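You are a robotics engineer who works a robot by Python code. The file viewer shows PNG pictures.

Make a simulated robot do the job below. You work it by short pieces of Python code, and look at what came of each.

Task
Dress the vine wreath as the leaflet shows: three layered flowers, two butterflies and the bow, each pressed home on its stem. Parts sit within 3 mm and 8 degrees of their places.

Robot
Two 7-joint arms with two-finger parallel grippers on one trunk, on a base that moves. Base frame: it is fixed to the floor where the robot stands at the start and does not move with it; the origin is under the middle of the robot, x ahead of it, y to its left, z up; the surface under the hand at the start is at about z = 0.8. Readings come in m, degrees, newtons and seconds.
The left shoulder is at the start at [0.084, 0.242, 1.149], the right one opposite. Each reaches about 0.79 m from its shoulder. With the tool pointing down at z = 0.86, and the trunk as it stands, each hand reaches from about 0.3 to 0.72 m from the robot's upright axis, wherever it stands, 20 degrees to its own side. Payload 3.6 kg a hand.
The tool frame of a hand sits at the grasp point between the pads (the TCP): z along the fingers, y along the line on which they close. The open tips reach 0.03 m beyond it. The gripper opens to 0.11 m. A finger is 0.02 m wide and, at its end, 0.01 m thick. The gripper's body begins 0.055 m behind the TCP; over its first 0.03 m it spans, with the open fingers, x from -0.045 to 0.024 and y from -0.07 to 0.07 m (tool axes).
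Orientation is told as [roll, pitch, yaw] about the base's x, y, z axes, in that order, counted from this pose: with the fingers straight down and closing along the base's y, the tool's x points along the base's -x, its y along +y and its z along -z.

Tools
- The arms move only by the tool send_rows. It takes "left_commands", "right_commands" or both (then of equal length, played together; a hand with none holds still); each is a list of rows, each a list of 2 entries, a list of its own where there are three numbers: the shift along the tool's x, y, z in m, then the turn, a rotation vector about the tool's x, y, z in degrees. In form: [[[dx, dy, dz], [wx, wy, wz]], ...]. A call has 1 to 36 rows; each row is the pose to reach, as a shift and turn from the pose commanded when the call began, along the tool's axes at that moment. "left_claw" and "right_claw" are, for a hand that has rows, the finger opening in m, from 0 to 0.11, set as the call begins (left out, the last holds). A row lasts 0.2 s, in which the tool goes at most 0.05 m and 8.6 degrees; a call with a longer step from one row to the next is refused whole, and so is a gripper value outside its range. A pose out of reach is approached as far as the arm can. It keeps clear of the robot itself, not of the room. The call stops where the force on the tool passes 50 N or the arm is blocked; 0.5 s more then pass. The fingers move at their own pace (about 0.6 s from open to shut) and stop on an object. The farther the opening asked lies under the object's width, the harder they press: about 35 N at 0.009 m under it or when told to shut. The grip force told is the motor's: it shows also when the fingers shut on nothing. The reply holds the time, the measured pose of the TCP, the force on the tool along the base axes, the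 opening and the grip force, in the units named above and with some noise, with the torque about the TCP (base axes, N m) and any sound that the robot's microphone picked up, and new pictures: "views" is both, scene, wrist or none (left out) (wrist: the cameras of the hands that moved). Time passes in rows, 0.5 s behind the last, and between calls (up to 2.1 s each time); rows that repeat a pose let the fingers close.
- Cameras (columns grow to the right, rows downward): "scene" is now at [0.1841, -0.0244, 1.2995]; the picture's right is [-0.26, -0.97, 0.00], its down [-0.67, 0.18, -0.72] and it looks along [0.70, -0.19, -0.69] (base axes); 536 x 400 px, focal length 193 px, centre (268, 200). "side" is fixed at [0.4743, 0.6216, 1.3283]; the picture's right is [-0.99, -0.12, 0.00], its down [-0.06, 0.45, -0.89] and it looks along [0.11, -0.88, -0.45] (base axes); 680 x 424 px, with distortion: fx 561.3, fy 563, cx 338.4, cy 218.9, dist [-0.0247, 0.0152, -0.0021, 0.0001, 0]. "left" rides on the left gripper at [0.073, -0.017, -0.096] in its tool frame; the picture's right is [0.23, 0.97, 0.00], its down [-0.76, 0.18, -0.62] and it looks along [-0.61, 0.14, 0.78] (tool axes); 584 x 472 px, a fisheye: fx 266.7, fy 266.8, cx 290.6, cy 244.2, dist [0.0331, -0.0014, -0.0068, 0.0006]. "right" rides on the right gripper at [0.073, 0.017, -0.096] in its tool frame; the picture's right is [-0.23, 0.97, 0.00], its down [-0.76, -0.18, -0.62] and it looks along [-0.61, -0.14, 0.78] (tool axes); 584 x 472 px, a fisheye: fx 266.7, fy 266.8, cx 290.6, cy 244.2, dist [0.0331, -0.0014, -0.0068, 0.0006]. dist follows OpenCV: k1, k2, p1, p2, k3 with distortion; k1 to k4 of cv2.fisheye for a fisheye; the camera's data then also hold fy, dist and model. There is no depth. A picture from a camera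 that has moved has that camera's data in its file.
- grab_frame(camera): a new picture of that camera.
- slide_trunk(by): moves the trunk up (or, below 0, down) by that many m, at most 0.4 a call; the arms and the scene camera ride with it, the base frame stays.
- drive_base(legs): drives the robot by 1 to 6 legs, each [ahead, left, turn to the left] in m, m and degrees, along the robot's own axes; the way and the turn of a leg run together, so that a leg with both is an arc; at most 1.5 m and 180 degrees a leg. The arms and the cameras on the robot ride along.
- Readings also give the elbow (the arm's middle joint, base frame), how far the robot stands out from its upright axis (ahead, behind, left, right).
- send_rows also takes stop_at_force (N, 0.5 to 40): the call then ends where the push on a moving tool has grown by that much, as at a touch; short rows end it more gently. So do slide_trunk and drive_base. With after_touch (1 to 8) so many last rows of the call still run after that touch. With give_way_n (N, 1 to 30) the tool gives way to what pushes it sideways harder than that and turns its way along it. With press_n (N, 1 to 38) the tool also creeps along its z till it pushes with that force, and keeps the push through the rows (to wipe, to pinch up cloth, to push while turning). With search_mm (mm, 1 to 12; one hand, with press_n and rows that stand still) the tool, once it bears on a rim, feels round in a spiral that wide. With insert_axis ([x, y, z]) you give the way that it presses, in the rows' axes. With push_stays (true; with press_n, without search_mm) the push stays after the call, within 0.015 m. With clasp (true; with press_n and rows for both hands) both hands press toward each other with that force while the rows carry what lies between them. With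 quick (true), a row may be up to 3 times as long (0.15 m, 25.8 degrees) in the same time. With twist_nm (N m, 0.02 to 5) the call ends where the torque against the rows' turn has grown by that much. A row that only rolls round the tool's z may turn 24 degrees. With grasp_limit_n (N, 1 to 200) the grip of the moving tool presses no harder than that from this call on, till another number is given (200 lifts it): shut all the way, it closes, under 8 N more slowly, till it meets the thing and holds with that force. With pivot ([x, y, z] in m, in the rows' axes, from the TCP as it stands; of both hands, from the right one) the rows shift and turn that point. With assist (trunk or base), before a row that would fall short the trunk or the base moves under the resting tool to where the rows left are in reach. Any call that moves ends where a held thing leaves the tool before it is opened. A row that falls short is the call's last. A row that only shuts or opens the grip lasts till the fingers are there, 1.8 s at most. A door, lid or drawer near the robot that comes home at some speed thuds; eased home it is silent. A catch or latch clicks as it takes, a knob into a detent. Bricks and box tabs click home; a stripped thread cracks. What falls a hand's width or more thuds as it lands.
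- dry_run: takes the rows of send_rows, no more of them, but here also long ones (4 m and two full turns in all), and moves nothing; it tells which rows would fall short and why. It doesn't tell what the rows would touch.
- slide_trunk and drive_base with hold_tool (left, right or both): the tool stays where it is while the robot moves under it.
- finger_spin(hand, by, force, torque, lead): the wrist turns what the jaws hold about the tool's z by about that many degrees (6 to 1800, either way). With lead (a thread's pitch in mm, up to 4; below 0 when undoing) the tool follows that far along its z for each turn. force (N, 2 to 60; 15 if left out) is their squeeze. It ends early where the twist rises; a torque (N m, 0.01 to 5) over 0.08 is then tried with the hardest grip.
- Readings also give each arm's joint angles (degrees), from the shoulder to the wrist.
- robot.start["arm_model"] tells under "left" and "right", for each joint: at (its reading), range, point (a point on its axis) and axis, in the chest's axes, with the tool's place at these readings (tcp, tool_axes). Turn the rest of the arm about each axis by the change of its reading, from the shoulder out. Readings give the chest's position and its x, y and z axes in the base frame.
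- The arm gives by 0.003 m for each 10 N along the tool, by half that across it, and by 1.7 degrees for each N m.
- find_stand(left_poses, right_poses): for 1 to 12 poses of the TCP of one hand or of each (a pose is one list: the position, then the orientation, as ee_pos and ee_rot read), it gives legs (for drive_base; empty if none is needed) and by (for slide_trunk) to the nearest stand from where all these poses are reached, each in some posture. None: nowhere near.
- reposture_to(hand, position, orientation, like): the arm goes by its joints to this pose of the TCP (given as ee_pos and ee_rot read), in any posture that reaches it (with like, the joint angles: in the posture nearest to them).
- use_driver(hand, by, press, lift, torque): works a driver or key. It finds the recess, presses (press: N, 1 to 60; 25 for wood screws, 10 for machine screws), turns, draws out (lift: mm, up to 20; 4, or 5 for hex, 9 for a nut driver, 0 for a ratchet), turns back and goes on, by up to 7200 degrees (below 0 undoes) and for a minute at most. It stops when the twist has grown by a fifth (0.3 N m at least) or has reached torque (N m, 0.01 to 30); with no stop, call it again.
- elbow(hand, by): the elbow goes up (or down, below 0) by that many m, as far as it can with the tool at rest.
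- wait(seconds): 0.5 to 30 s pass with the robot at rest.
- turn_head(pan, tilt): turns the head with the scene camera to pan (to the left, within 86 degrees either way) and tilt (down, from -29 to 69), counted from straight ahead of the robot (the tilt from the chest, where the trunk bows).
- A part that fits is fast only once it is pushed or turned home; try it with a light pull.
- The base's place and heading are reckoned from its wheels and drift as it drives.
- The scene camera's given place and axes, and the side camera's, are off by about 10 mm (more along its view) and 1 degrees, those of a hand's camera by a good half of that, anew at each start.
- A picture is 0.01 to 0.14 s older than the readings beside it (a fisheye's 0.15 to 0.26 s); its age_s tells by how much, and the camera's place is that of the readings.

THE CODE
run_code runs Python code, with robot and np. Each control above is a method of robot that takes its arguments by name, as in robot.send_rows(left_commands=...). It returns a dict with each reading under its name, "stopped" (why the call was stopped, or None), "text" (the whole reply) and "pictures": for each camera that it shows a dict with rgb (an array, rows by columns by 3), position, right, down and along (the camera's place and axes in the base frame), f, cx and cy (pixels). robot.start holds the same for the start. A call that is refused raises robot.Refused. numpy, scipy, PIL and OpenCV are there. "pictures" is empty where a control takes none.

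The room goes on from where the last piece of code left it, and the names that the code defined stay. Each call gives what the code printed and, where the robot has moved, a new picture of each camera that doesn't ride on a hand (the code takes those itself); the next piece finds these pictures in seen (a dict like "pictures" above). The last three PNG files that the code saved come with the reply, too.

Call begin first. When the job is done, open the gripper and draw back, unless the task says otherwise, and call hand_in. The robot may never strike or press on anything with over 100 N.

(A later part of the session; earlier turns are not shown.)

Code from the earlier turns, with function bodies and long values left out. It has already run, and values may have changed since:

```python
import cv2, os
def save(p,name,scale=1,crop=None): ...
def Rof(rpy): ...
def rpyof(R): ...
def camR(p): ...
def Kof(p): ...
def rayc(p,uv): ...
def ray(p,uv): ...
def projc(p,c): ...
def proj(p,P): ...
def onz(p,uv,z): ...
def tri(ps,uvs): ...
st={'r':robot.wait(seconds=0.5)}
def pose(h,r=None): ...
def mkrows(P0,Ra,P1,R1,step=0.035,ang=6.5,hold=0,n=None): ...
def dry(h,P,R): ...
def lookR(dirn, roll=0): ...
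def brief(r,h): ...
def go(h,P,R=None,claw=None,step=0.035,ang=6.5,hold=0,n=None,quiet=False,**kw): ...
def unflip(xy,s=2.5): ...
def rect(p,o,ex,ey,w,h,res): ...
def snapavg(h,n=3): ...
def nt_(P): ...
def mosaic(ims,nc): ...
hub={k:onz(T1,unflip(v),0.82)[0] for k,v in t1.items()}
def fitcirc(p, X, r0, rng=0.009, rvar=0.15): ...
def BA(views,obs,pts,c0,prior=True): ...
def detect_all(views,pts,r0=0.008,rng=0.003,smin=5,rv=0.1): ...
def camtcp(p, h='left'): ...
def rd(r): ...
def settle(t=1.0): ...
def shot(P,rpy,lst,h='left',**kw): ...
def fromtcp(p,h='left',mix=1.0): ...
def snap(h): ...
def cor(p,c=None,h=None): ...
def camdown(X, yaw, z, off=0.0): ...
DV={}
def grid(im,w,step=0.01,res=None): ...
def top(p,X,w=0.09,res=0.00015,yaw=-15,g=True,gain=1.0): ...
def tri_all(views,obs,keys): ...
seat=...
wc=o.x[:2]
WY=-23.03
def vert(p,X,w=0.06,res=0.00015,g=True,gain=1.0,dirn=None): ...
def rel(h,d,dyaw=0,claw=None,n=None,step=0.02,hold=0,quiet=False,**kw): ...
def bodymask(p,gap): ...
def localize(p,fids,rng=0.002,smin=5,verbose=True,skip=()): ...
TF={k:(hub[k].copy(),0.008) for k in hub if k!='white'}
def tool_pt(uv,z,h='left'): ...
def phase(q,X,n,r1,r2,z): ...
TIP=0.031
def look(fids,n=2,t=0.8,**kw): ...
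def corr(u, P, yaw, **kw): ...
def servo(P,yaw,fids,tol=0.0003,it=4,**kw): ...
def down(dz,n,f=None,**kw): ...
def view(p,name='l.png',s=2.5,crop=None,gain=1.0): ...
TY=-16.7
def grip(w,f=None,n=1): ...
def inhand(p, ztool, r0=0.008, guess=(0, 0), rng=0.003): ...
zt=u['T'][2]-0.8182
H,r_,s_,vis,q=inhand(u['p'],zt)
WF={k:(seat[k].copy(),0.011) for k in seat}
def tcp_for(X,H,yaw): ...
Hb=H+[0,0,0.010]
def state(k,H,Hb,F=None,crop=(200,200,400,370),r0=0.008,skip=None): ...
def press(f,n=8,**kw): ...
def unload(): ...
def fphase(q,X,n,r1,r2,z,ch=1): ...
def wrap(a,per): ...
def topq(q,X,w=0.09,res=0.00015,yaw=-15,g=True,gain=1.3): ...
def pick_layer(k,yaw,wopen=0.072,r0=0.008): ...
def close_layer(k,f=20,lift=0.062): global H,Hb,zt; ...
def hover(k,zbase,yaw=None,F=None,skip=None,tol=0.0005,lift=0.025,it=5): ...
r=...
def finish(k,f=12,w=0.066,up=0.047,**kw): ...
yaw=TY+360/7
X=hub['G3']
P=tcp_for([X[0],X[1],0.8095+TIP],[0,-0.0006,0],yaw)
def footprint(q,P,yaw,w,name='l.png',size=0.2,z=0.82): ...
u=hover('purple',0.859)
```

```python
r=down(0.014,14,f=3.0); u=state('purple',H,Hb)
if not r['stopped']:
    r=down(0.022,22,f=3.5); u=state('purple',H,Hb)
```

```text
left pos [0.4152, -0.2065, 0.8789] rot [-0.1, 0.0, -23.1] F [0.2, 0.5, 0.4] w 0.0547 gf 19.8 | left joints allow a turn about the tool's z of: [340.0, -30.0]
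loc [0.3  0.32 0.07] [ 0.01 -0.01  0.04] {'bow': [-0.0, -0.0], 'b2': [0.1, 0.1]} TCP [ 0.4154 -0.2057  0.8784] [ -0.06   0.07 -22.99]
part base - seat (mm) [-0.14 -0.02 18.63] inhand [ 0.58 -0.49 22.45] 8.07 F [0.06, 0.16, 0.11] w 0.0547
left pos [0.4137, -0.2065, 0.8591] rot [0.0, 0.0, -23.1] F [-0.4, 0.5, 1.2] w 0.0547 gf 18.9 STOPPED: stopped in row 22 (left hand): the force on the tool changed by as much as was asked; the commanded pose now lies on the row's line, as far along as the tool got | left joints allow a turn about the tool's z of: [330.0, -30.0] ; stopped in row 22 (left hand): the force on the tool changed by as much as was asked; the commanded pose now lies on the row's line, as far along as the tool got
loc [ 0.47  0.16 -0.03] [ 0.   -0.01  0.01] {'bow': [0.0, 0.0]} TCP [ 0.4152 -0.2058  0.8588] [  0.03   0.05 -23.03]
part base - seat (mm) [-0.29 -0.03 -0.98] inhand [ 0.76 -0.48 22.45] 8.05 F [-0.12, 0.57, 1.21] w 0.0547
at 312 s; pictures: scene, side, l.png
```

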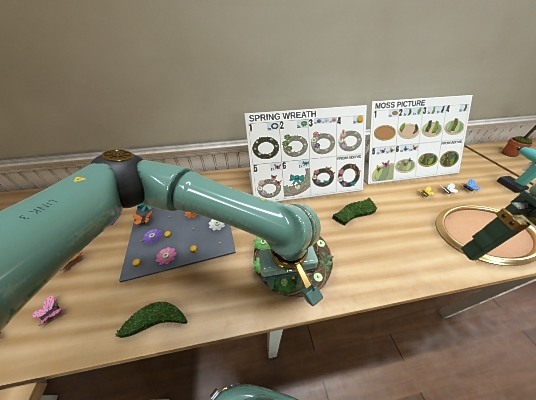

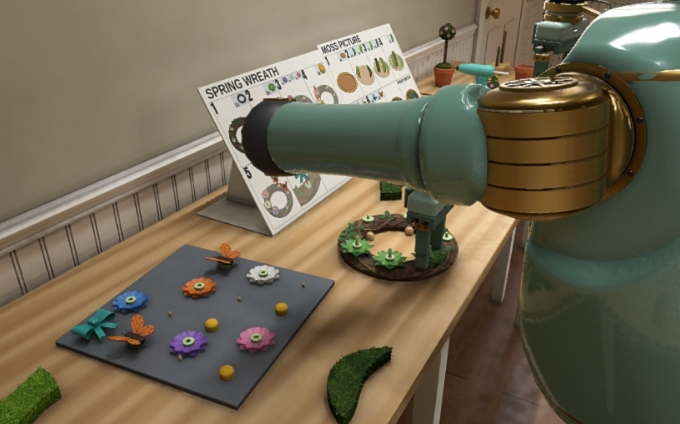

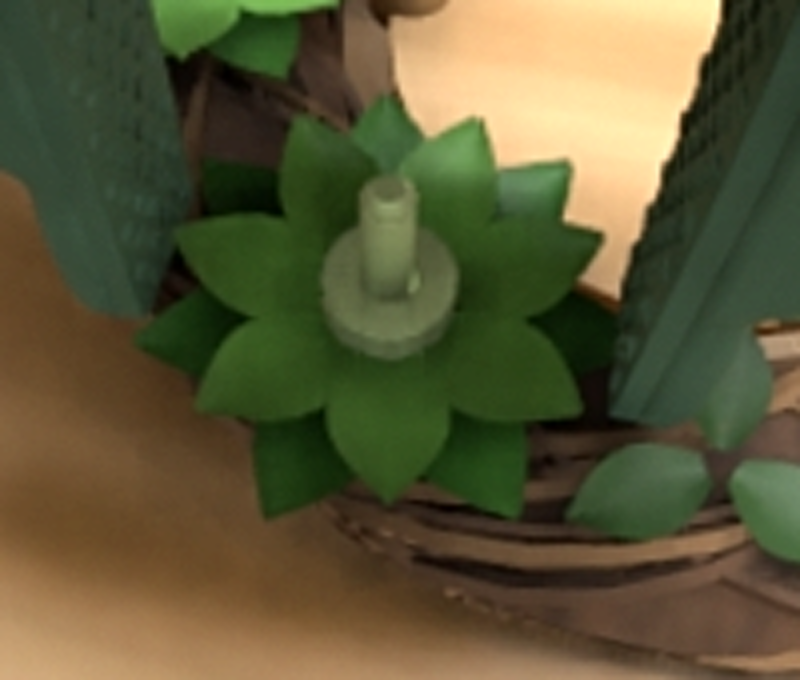

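```python
finish('purple'); WF.pop('purple')
go('left',camdown(wc,WY,0.94,0.03),Rof([0,0,WY]),claw=0.1,quiet=True); u=look(WF)
save(topq(u,[*wc,0.834],w=0.27,res=0.00025,yaw=WY,g=False,gain=1.1),'l2.png')
for k in('pink','white','purple'): print(k,wrap(fphase(u,seat[k],7,0.019,0.023,0.834)[0]-WY-90,360/7))
go('left',camdown(hub['white'],TY,0.90,0.01),Rof([0,0,TY]),quiet=True); uw=look(TF)
go('left',camdown((hub['purple']+hub['pink'])/2,TY,0.91,0.03),Rof([0,0,TY]),quiet=True); up_=look(TF)
hw=onz(uw,proj(uw,hub['white']),0.8182)[0]; Yw,r_,s_,vis=fitcirc(uw,hw,0.0034,0.002,0.12); print('white hole',Yw,r_,s_,hub['white'])
Yw2,r_,s_,vis2=fitcirc(uw,hw,0.008,0.002,0.04); print(Yw2,r_,s_)
for k,q in(('white',uw),('pink',up_),('purple',up_)):
    print(k,[(round(wrap(a-TY-90,40),1),round(m,3)) for a,m in [fphase(q,hub[k],9,r1,r2,z,0) for r1,r2,z in((0.019,0.022,0.815),(0.024,0.027,0.811))]])
save(mosaic([topq(q,[*hub[k][:2],0.812],w=0.08,res=0.00016,yaw=TY) for k,q in(('white',uw),('pink',up_),('purple',up_))],3),'l.png')
```

```text
left pos [0.414, -0.2065, 0.8591] rot [0.0, -0.1, -23.1] F [0.53, 1.89, 10.84] w 0.0547 gf 19.6 | left joints allow a turn about the tool's z of: [330.0, -30.0]
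loc [ 0.45  0.2  -0.06] [ 0.01 -0.01  0.01] {'bow': [0.0, 0.0]} TCP [ 0.4155 -0.2058  0.8587] [  0.04  -0.03 -23.03]
part base - seat (mm) [-0.02 -0.05 -1.04] inhand [ 0.73 -0.5  22.45] 8.07 F [0.66, 2.2, 11.73] w 0.0547
left pos [0.4139, -0.2064, 0.8591] rot [-0.1, -0.1, -23.1] F [1.4, -0.7, 2.6] w 0.0547 gf 20.0 | left joints allow a turn about the tool's z of: [330.0, -30.0]
after unload [0.28, 0.24, 3.83]
left pos [0.4143, -0.2066, 0.8566] rot [0.0, -0.1, -23.1] F [0.26, -0.22, 1.17] w 0.0656 gf 0.0 | left joints allow a turn about the tool's z of: [330.0, -30.0]
left pos [0.4136, -0.2056, 0.902] rot [-0.1, -0.1, -23.1] F [-0.2, -0.5, -0.1] w 0.0656 gf 0.1 | left joints allow a turn about the tool's z of: [350.0, -30.0]
loc [-0.15 -0.28  0.14] [-0.02  0.01  0.01] {'b2': [-0.1, 0.0], 'b1': [0.1, -0.1]} TCP [ 0.5012 -0.2768  0.9415] [ -0.08  -0.03 -23.07]
pink -0.2316109759601872
white -0.11293064651218288
purple 1.1615223630089204
loc [-0.1  -0.19 -0.51] [-0.04  0.    0.03] {'orange': [0.0, 0.1], 'purple': [-0.1, -0.1], 'pink': [-0.0, 0.0]} TCP [ 0.738  -0.1437  0.8992] [  0.29   0.54 -16.72]
loc [ 0.3  -0.46  0.41] [-0.03 -0.03  0.03] {'blue': [0.0, 0.1], 'purple': [0.0, -0.0], 'pink': [-0.1, 0.0]} TCP [0.735  0.0319 0.9093] [  0.03  -0.29 -16.63]
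white hole [ 0.6856 -0.1422  0.8182] 0.003173461991793498 34.46000946048081 [ 0.6859 -0.139   0.8182]
[ 0.6876 -0.1379  0.8182] 0.0075800470258135825 4.8114982027756295
white [(np.float64(-19.2), np.float64(0.007)), (np.float64(19.8), np.float64(0.051))]
pink [(np.float64(-0.1), np.float64(0.064)), (np.float64(-20.0), np.float64(0.207))]
purple [(np.float64(-8.6), np.float64(0.065)), (np.float64(13.3), np.float64(0.041))]
at 326 s; pictures: scene, side, l2.png, l.png
```

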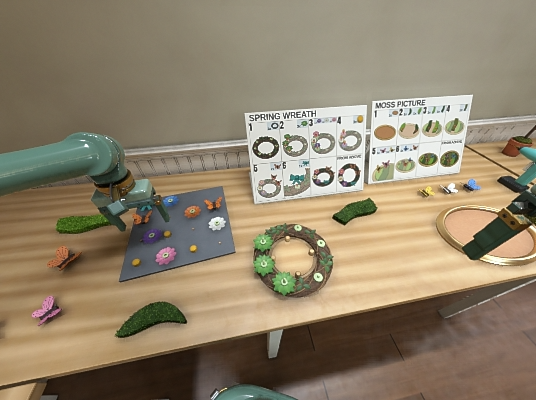

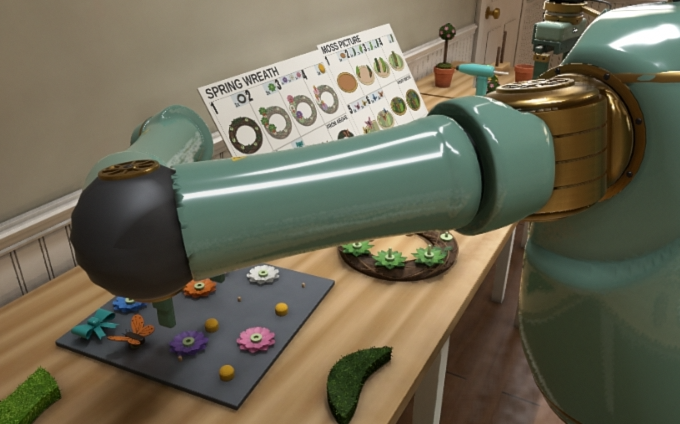

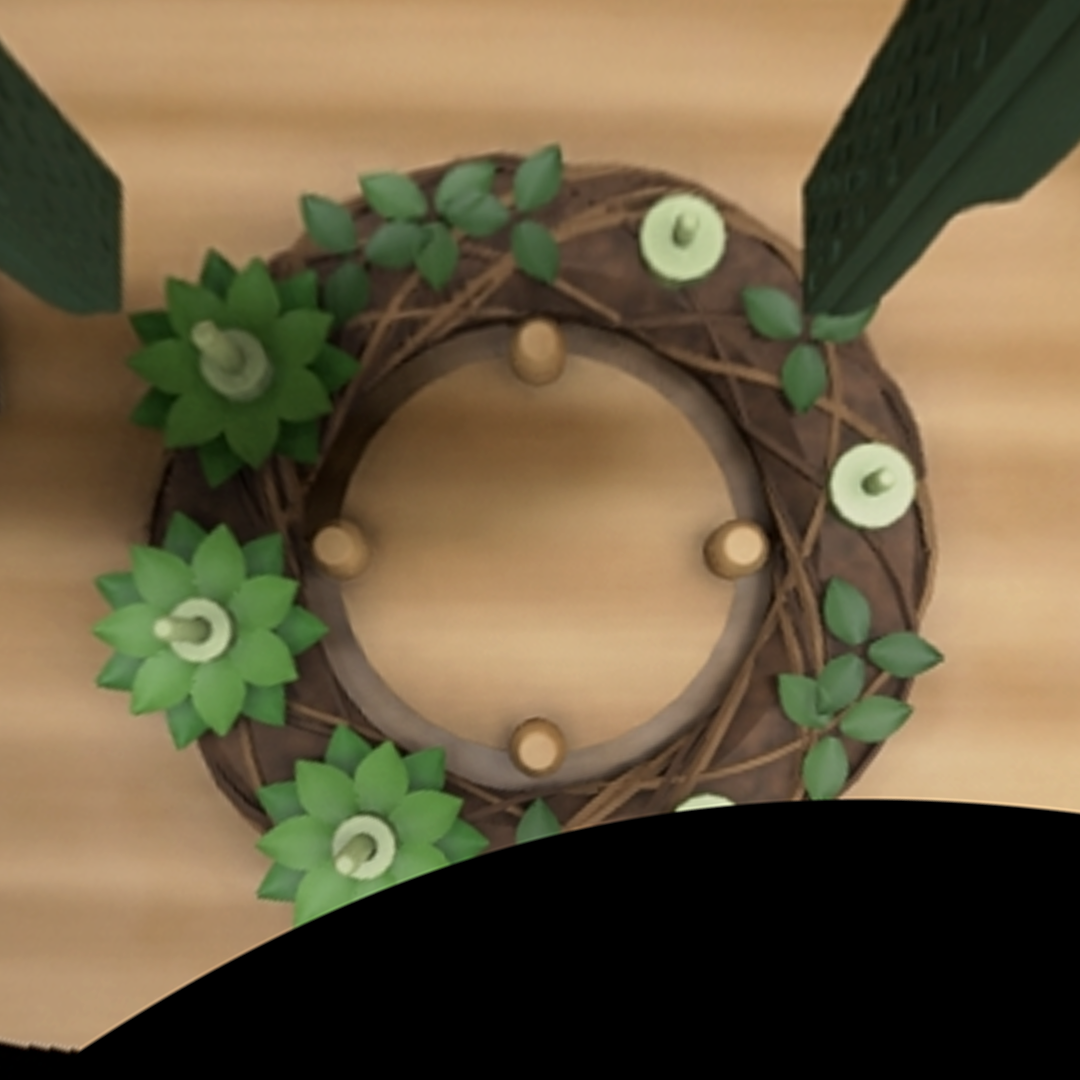

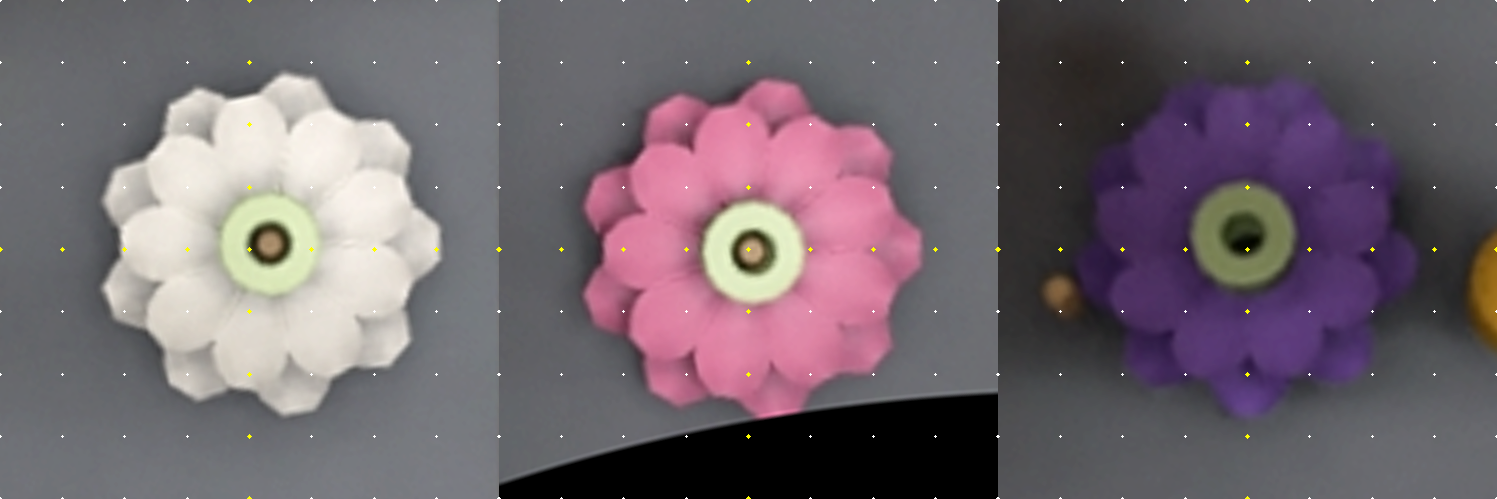

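```python
hub['white']=np.array([0.6856,-0.1422,0.8182])
yaw=TY-128
go('left',[0.74,0.03,0.92],Rof([0,0,-80]),quiet=True)
P=tcp_for([*hub['purple'][:2],0.8095+TIP],[0,-0.0006,0],yaw)
print(dry('left',P,Rof([0,0,yaw])))
footprint(up_,P,yaw,0.064,'l2.png',z=0.815)
go('left',P+[0,0,0.05],Rof([0,0,yaw]),claw=0.064); u=servo(P+[0,0,0.048],yaw,TF,tol=0.001,it=2)
view(u['p'],s=2,gain=1.4); print(st['r']['left_elbow'])
```

```text
every row is in reach
left pos [0.7485, 0.0406, 0.8911] rot [-0.3, 0.0, -144.6] F [0.0, 0.3, 0.8] w 0.0645 gf 0.0 | left joints allow a turn about the tool's z of: [130.0, -210.0]
 servo 4 [-1.24  0.32 -2.3 ] [-0.2   0.07  0.22]
 servo 3 [-0.54 -0.32 -0.65] [0.26 0.24 0.27]
[0.6397, 0.307, 1.128]
at 332 s; pictures: scene, side, l2.png, l.png
```

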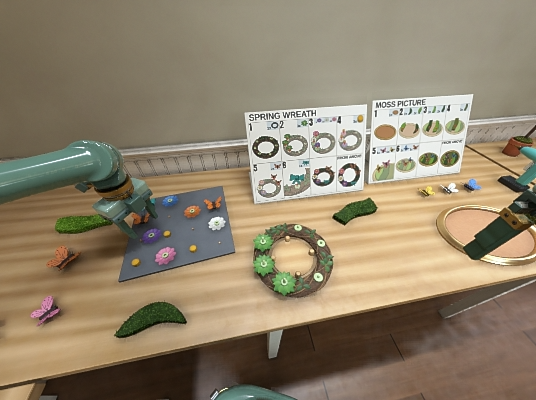

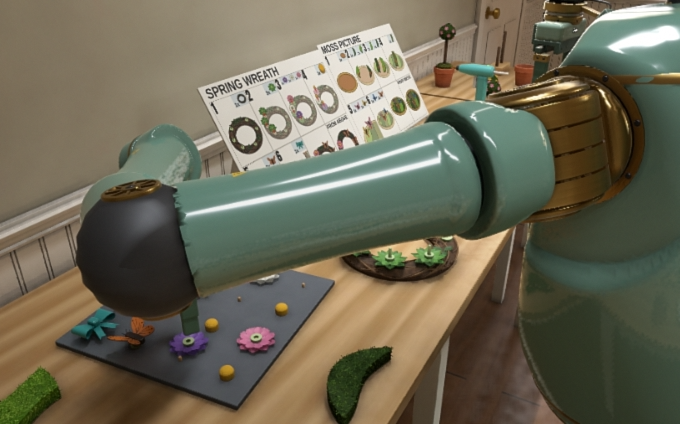

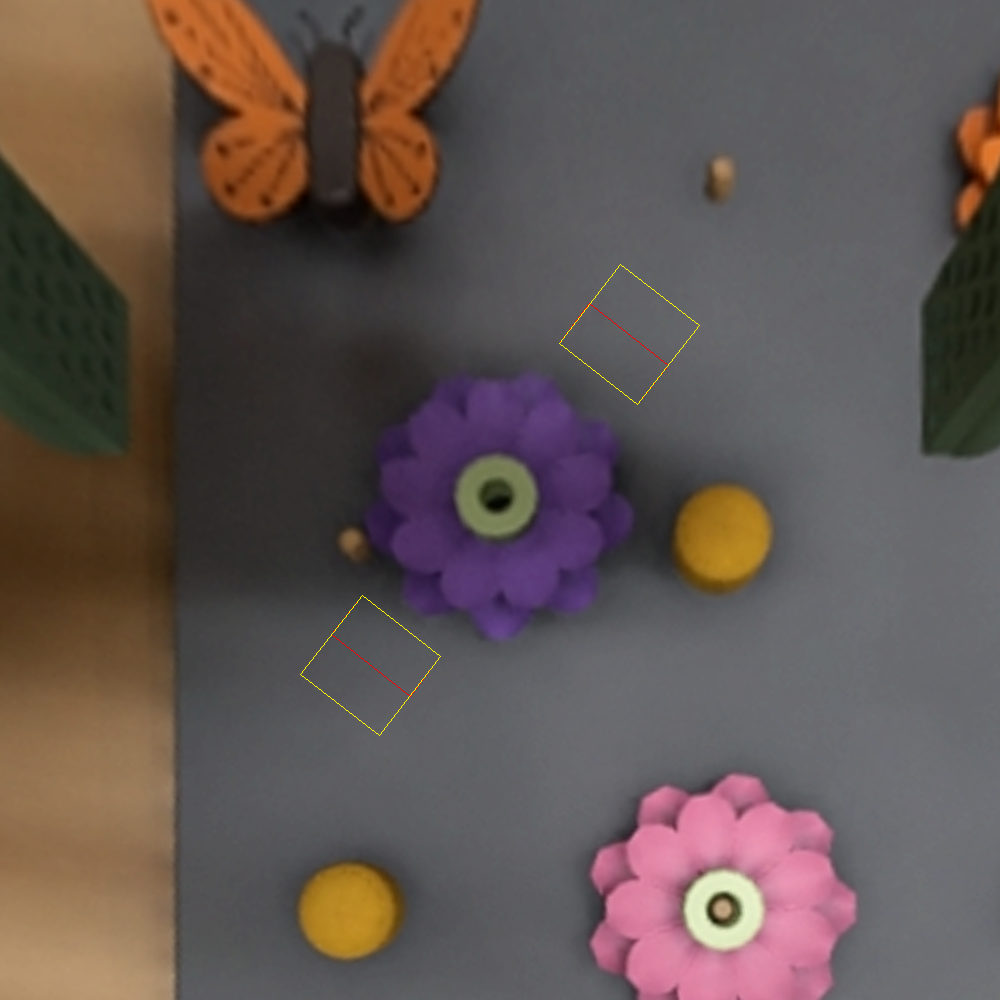

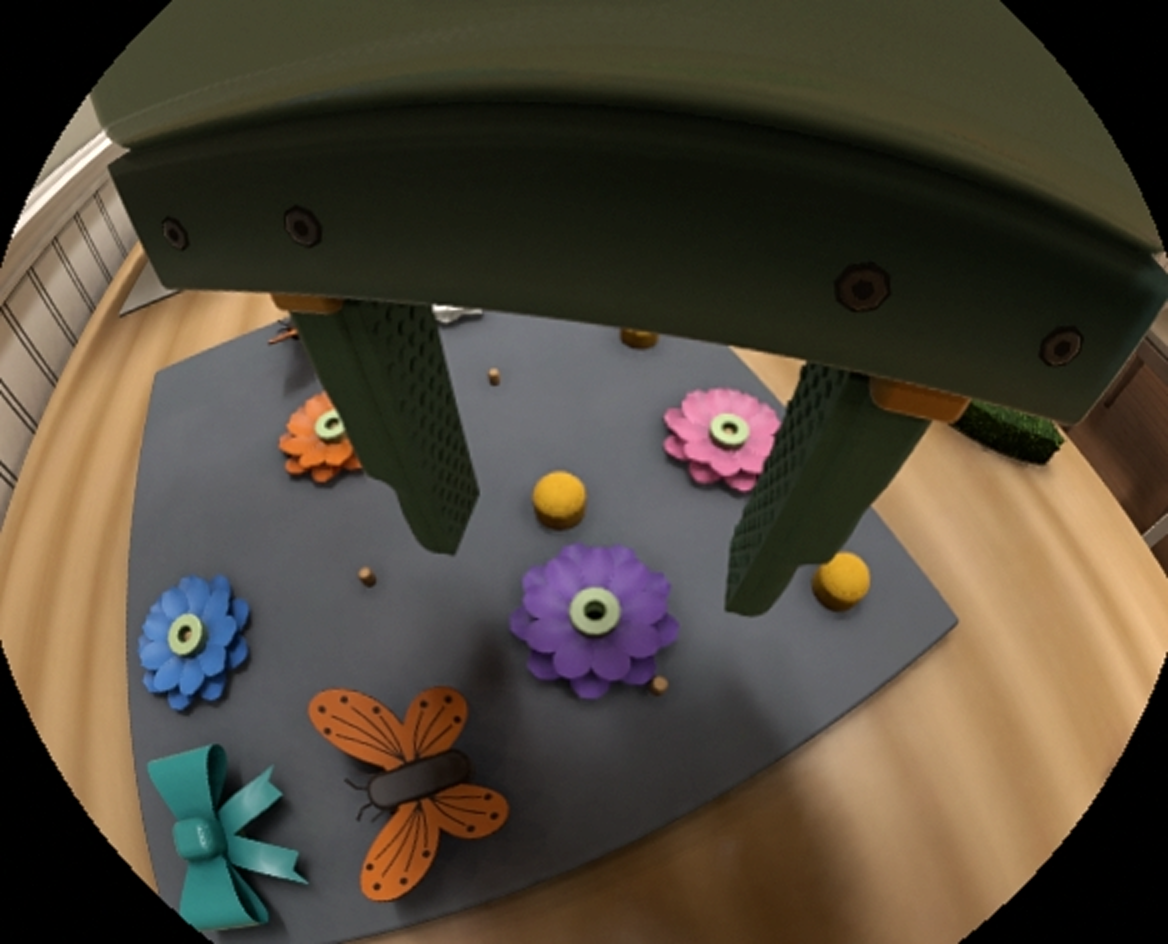

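```python
corr(u,P+[0,0,0.014],yaw,stop_at_force=4); u=look(TF)
corr(u,P,yaw,stop_at_force=4); u=look(TF); print('tip z',u['T'][2]-TIP,st['r']['left_mean force'])
assert abs(u['T'][2]-TIP-0.8095)<0.0016
u=close_layer('purple',lift=0.075)
go('left',[0.62,-0.06,0.92],Rof([0,0,-60]),step=0.025,ang=5,quiet=True)
u=hover('purple',0.859); print(inhand(u['p'],zt)[:3])
```

```text
loc [ 0.78 -0.64 -0.36] [0.   0.02 0.03] {'blue': [-0.1, -0.1], 'purple': [0.1, -0.0], 'pink': [-0.0, 0.1]} TCP [0.7476 0.04   0.8536] [   0.32   -0.37 -144.95]
loc [ 1.37 -1.03 -0.55] [0.02 0.02 0.12] {'blue': [-0.0, -0.2], 'purple': [0.1, 0.2]} TCP [0.748  0.0393 0.8403] [  -0.37    0.05 -144.96]
tip z 0.8092910340326339 [0.0, 0.21, -0.11]
left pos [0.7487, 0.04, 0.841] rot [-0.5, 0.0, -145.1] F [0.1, 0.07, -0.21] w 0.0551 gf 7.0 | left joints allow a turn about the tool's z of: [120.0, -220.0]
left pos [0.7484, 0.0402, 0.8406] rot [-0.5, 0.0, -145.1] F [-0.02, 0.21, -0.04] w 0.0547 gf 20.7 | left joints allow a turn about the tool's z of: [120.0, -220.0]
loc [-0.16 -0.26 -0.83] [ 0.01  0.01 -0.01] {'blue': [-0.1, 0.0], 'purple': [0.0, -0.0]} TCP [0.7487 0.0397 0.8403] [  -0.5    -0.08 -145.02]
before lift (array([-0.0004, -0.0006,  0.0221]), np.float64(0.007903035595388661), np.float64(12.459167695890937))
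left pos [0.7477, 0.0397, 0.8519] rot [-0.5, -0.1, -145.1] F [0.2, -0.1, 0.0] w 0.0547 gf 20.8 | left joints allow a turn about the tool's z of: [130.0, -210.0]
left pos [0.7468, 0.0391, 0.9153] rot [-0.5, 0.0, -145.1] F [-0.3, 0.6, 0.4] w 0.0547 gf 19.9 | left joints allow a turn about the tool's z of: [130.0, -210.0]
loc [-0.03 -0.6  -0.35] [-0.02  0.01  0.04] {'orange': [-0.1, 0.2], 'blue': [-0.0, -0.2], 'pink': [0.2, 0.0]} TCP [0.7482 0.0381 0.9156] [  -0.52   -0.1  -144.95]
in hand [-0.0004 -0.0006  0.0221] 0.007922835515134846 12.337420285223523
 servo 2 [-1.08 -0.89 -1.89] [ 0.1  -0.05  0.12]
 servo 2 [-0.85  0.43 -0.47] [ 0.11 -0.05  0.12]
 servo 2 [ 0.45 -0.45  0.41] [-0.47  0.06  0.17]
 servo 2 [0.33 0.51 1.03] [ 0.11 -0.05 -0.36]
 servo 2 [-0.47 -0.21 -0.69] [ 0.09 -0.01  0.17]
(array([-0.0004, -0.0005,  0.0221]), np.float64(0.008058721332435176), np.float64(13.888963984927882))
at 357 s; pictures: scene, side, l2.png, l3.png, l.png
```

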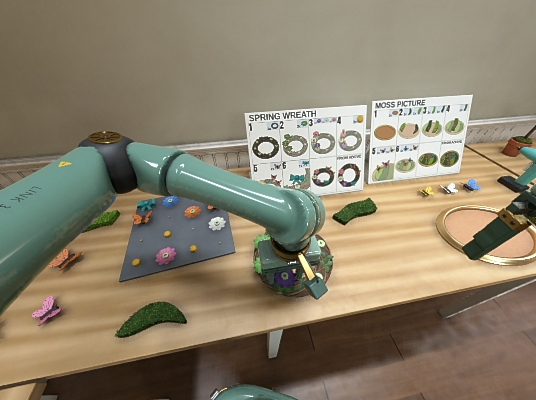

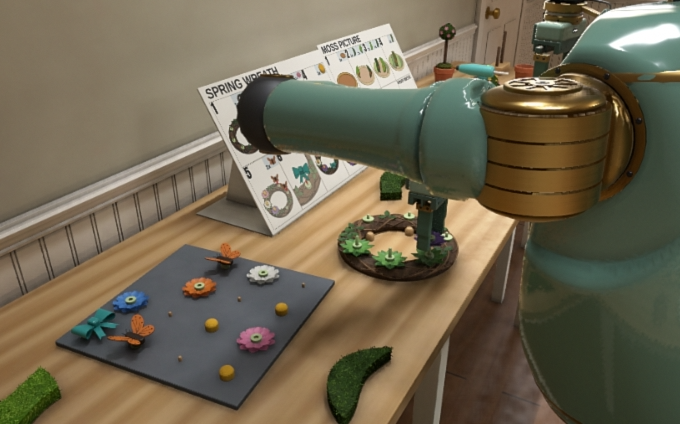

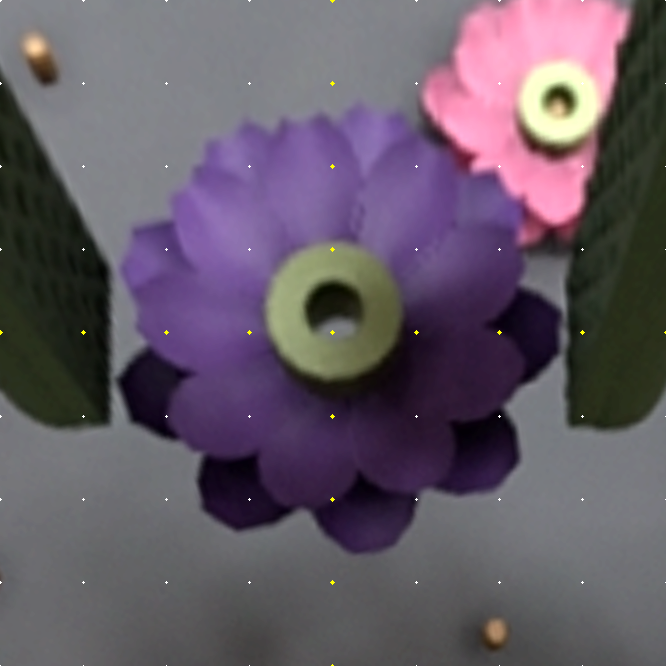

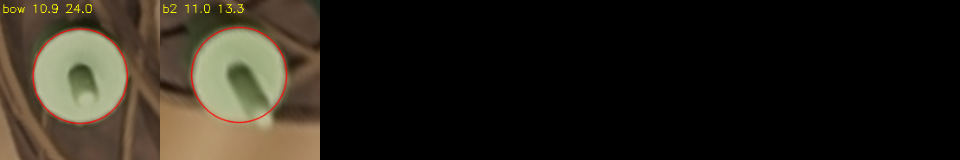

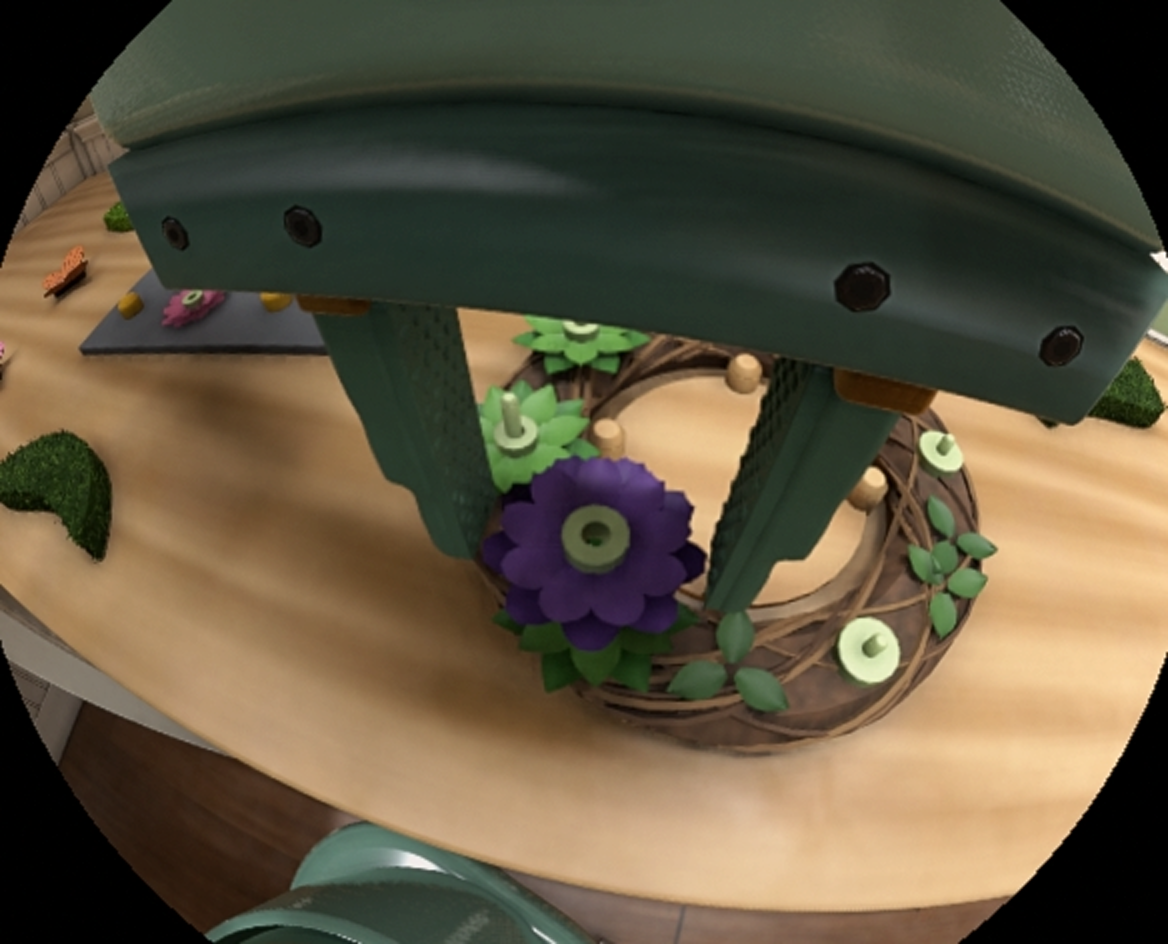

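```python
r=down(0.013,13,f=3.0); u=state('purple',H,Hb)
if not r['stopped']:
    r=down(0.013,13,f=3.5); u=state('purple',H,Hb)
```

```text
left pos [0.4134, -0.2048, 0.8782] rot [0.1, 0.0, -22.9] F [0.7, -0.5, 0.2] w 0.0547 gf 20.5 | left joints allow a turn about the tool's z of: [340.0, -30.0]
loc [ 0.53 -0.36  0.43] [-0.02 -0.02 -0.  ] {'bow': [0.0, 0.1], 'b2': [-0.1, 0.0]} TCP [ 0.4143 -0.2049  0.8788] [  0.14  -0.02 -22.82]
part base - seat (mm) [-0.28  0.35 19.44] inhand [-0.41 -0.46 22.08] 8.07 F [0.28, 0.01, 0.01] w 0.0547
left pos [0.4136, -0.205, 0.8672] rot [0.1, 0.0, -22.9] F [0.3, 0.8, 1.7] w 0.0547 gf 20.5 STOPPED: stopped in row 13 (left hand): the force on the tool changed by as much as was asked; the commanded pose now lies on the row's line, as far along as the tool got | left joints allow a turn about the tool's z of: [340.0, -30.0] ; stopped in row 13 (left hand): the force on the tool changed by as much as was asked; the commanded pose now lies on the row's line, as far along as the tool got
loc [0.33 0.04 0.93] [-0.03 -0.03  0.04] {'bow': [-0.0, -0.1], 'b2': [0.1, 0.2]} TCP [ 0.4146 -0.2051  0.8674] [  0.06  -0.   -22.84]
part base - seat (mm) [0.01 0.07 8.  ] inhand [-0.37 -0.46 22.08] 8.07 F [-0.2, 0.51, 1.44] w 0.0547
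at 365 s; pictures: scene, side, l.png
```

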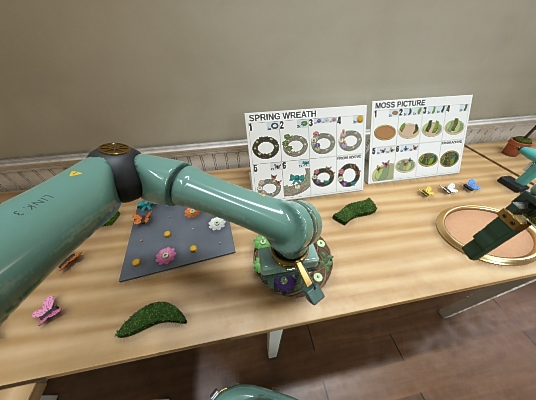

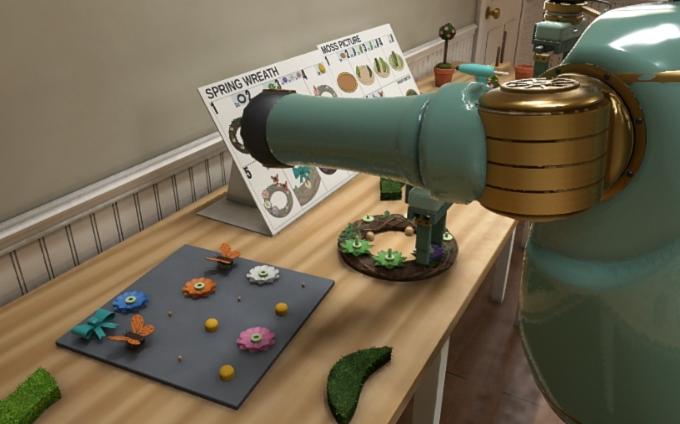

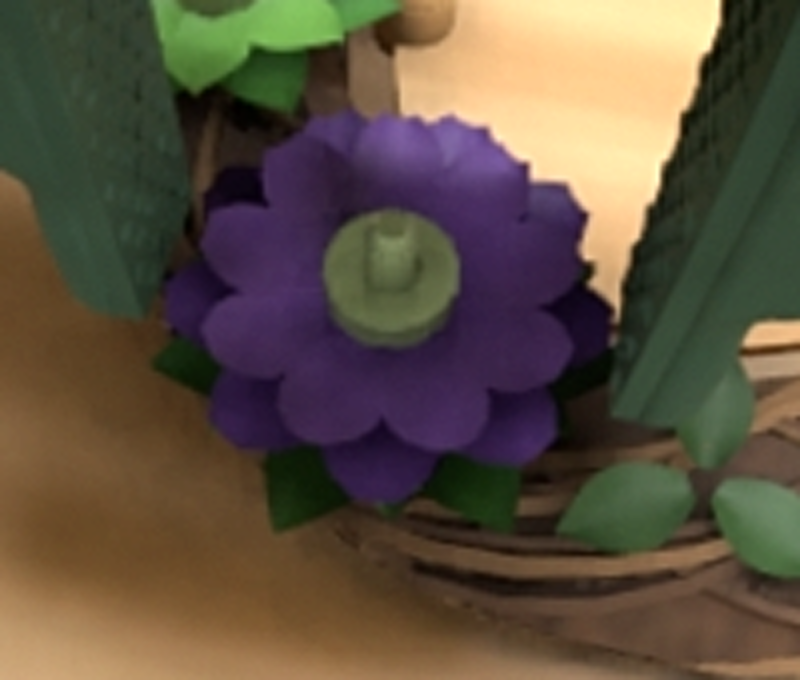

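```python
def unload():
    for i in range(3):
        f=st['r']['left_mean force'][2]
        if f<2.2: break
        r=robot.send_rows(left_commands=[[[0,0,-(f-1.0)*0.00036*j/2],[0,0,0]] for j in(1,2)]); st['r']=r; settle(0.6); print('after unload',st['r']['left_mean force'])
def chroma(p):
    a=p['rgb'].astype(float); c=np.clip((a[...,1]-a[...,2])/(a[...,1]+a[...,2]+8),0,0.3)/0.3*255
    return dict(p,rgb=np.repeat(((c/255)**2*255).astype(np.uint8)[...,None],3,2))
_inhand=inhand; CH=[False]
def inhand(p,*a,**k):
    o=_inhand(chroma(p) if CH[0] else p,*a,**k); o[4]['rgb']=p['rgb']; return o
finish('purple',up=0.04)
go('left',[0.50,-0.18,0.93],Rof([0,0,WY]),quiet=True)
u=pick_layer('white',TY,wopen=0.068); view(u['p'],s=2,gain=1.2)
CH[0]=True; o=inhand(u['p'],u['T'][2]-0.8182); print(o[:3],_inhand(u['p'],u['T'][2]-0.8182,0.0032)[:3], u['Rt'].T@(hub['white']-u['T'])); save(o[3],'l2.png',3)
```

```text
left pos [0.4138, -0.2049, 0.867] rot [-0.2, -0.1, -22.9] F [-0.94, 0.26, 10.91] w 0.0547 gf 20.5 | left joints allow a turn about the tool's z of: [340.0, -30.0]
loc [0.6  0.26 0.8 ] [-0.03 -0.04  0.04] {'bow': [-0.0, -0.1], 'b2': [0.0, 0.2]} TCP [ 0.4147 -0.2049  0.8671] [ -0.21  -0.21 -22.85]
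part base - seat (mm) [0.17 0.08 7.73] inhand [-0.37 -0.46 22.08] 8.07 F [0.59, -0.21, 13.79] w 0.0547
after unload [0.85, -1.36, 1.63]
left pos [0.4148, -0.2054, 0.8657] rot [0.1, 0.0, -22.9] F [0.27, -0.04, 0.44] w 0.0658 gf 0.1 | left joints allow a turn about the tool's z of: [340.0, -30.0]
left pos [0.4127, -0.2051, 0.906] rot [0.1, 0.0, -22.9] F [0.2, 0.6, -1.0] w 0.0658 gf 0.1 | left joints allow a turn about the tool's z of: [350.0, -30.0]
 servo 1 [-1.25  2.03 -1.21] [ 0.   -0.08  0.38]
 servo 2 [-0.25 -1.04  0.55] [ 0.02 -0.02 -0.09]
 servo 1 [0.05 0.33 0.15] [-0.    0.01 -0.11]
loc [ 0.38 -0.08 -0.01] [-0.   -0.01 -0.01] {'pink': [-0.0, 0.0]} TCP [ 0.6857 -0.1419  0.8409] [  0.08   0.   -16.25]
tip z 0.8098574803912556 [0.09, 0.22, -0.39]
(array([ 0.0003, -0.0011,  0.0227]), np.float64(0.00844696521984231), np.float64(21.558985245445385)) (array([-0.0005, -0.001 ,  0.0227]), np.float64(0.00333543625725782), np.float64(12.311059357824785)) [ 0.     -0.0004  0.0227]
at 381 s; pictures: scene, side, l.png, l2.png
```

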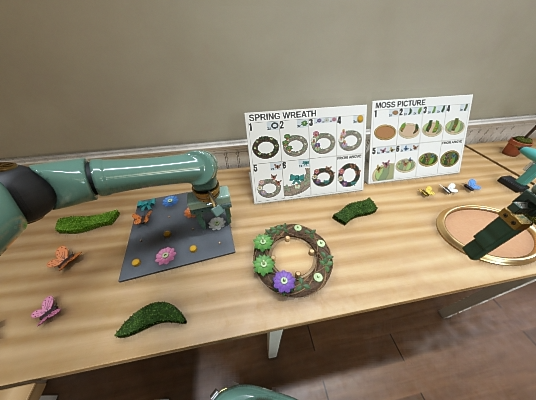

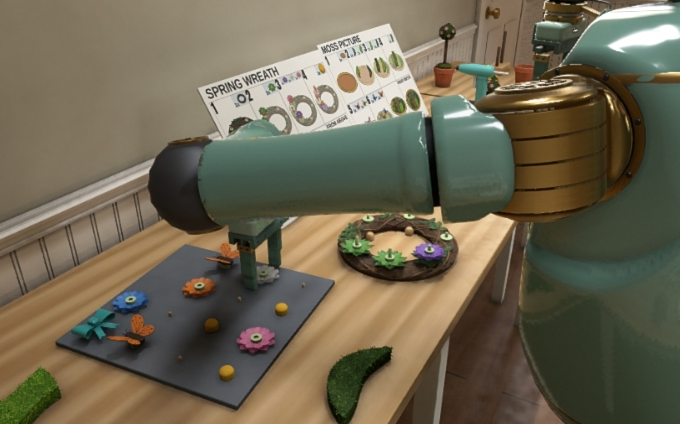

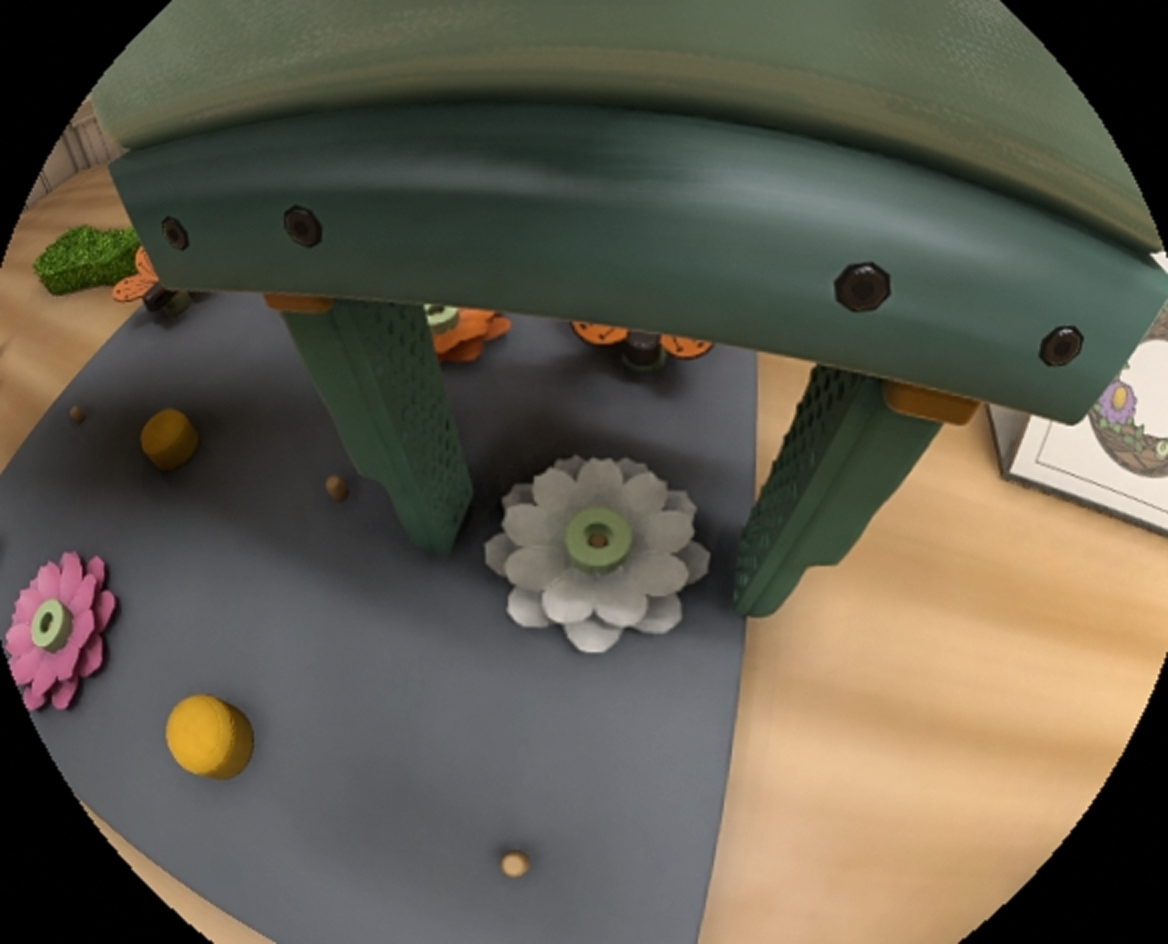

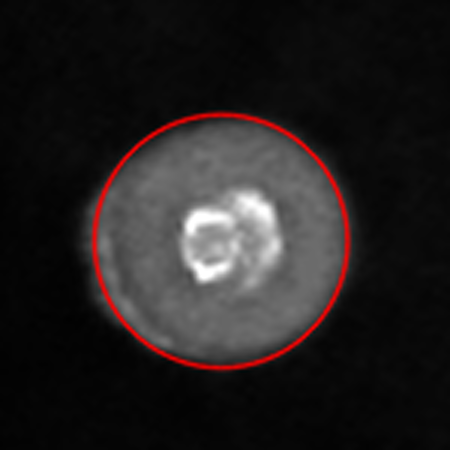

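```python
def inhand(p,ztool,r0=0.008,guess=(0,0),rng=0.003):
    if CH[0]: return _inhand(p,ztool,0.0033,guess,0.0015)
    return _inhand(p,ztool,r0,guess,rng)
u=close_layer('white',lift=0.065)
o=inhand(u['p'],zt); save(np.clip(o[3]*1.5,0,255).astype(np.uint8),'l4.png',6)
u=hover('white',0.859,tol=0.0006); print(inhand(u['p'],zt)[:3]); os.remove('l3.png')
```

```text
left pos [0.683, -0.1415, 0.8405] rot [0.1, 0.2, -16.2] F [0.02, 0.0, -0.04] w 0.0555 gf 8.1 | left joints allow a turn about the tool's z of: [280.0, -70.0]
left pos [0.683, -0.1409, 0.8405] rot [0.2, 0.2, -16.3] F [-0.12, -0.02, 0.01] w 0.0552 gf 20.1 | left joints allow a turn about the tool's z of: [280.0, -70.0]
loc [ 0.37 -0.13 -0.08] [-0.01 -0.01 -0.01] {'pink': [-0.0, 0.0]} TCP [ 0.6851 -0.1417  0.8407] [  0.17   0.12 -16.31]
before lift (array([-0.0016, -0.0004,  0.0225]), np.float64(0.003353456638728408), np.float64(11.606899001594476))
left pos [0.685, -0.141, 0.8528] rot [0.1, 0.2, -16.3] F [0.0, -0.1, 0.1] w 0.0552 gf 20.0 | left joints allow a turn about the tool's z of: [280.0, -70.0]
left pos [0.6853, -0.1403, 0.9066] rot [0.1, 0.3, -16.3] F [-0.3, 0.0, -0.3] w 0.0552 gf 20.0 | left joints allow a turn about the tool's z of: [300.0, -70.0]
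loc [-0.06 -0.67 -0.6 ] [-0.05  0.01 -0.  ] {'pink': [-0.1, -0.0]} TCP [ 0.686  -0.1412  0.9056] [  0.16   0.14 -16.33]
in hand [-0.0015 -0.0004  0.0225] 0.003386791617662449 12.761566570346952
 servo 2 [-0.19 -0.37 -1.22] [-0.38 -0.05 -0.27]
 servo 2 [-0.24  0.42 -0.79] [ 0.23 -0.16  0.27]
(array([-0.0016, -0.0003,  0.0225]), np.float64(0.0033004170116915157), np.float64(16.780521873267283))
at 394 s; pictures: scene, side, l2.png, l4.png, l.png
```

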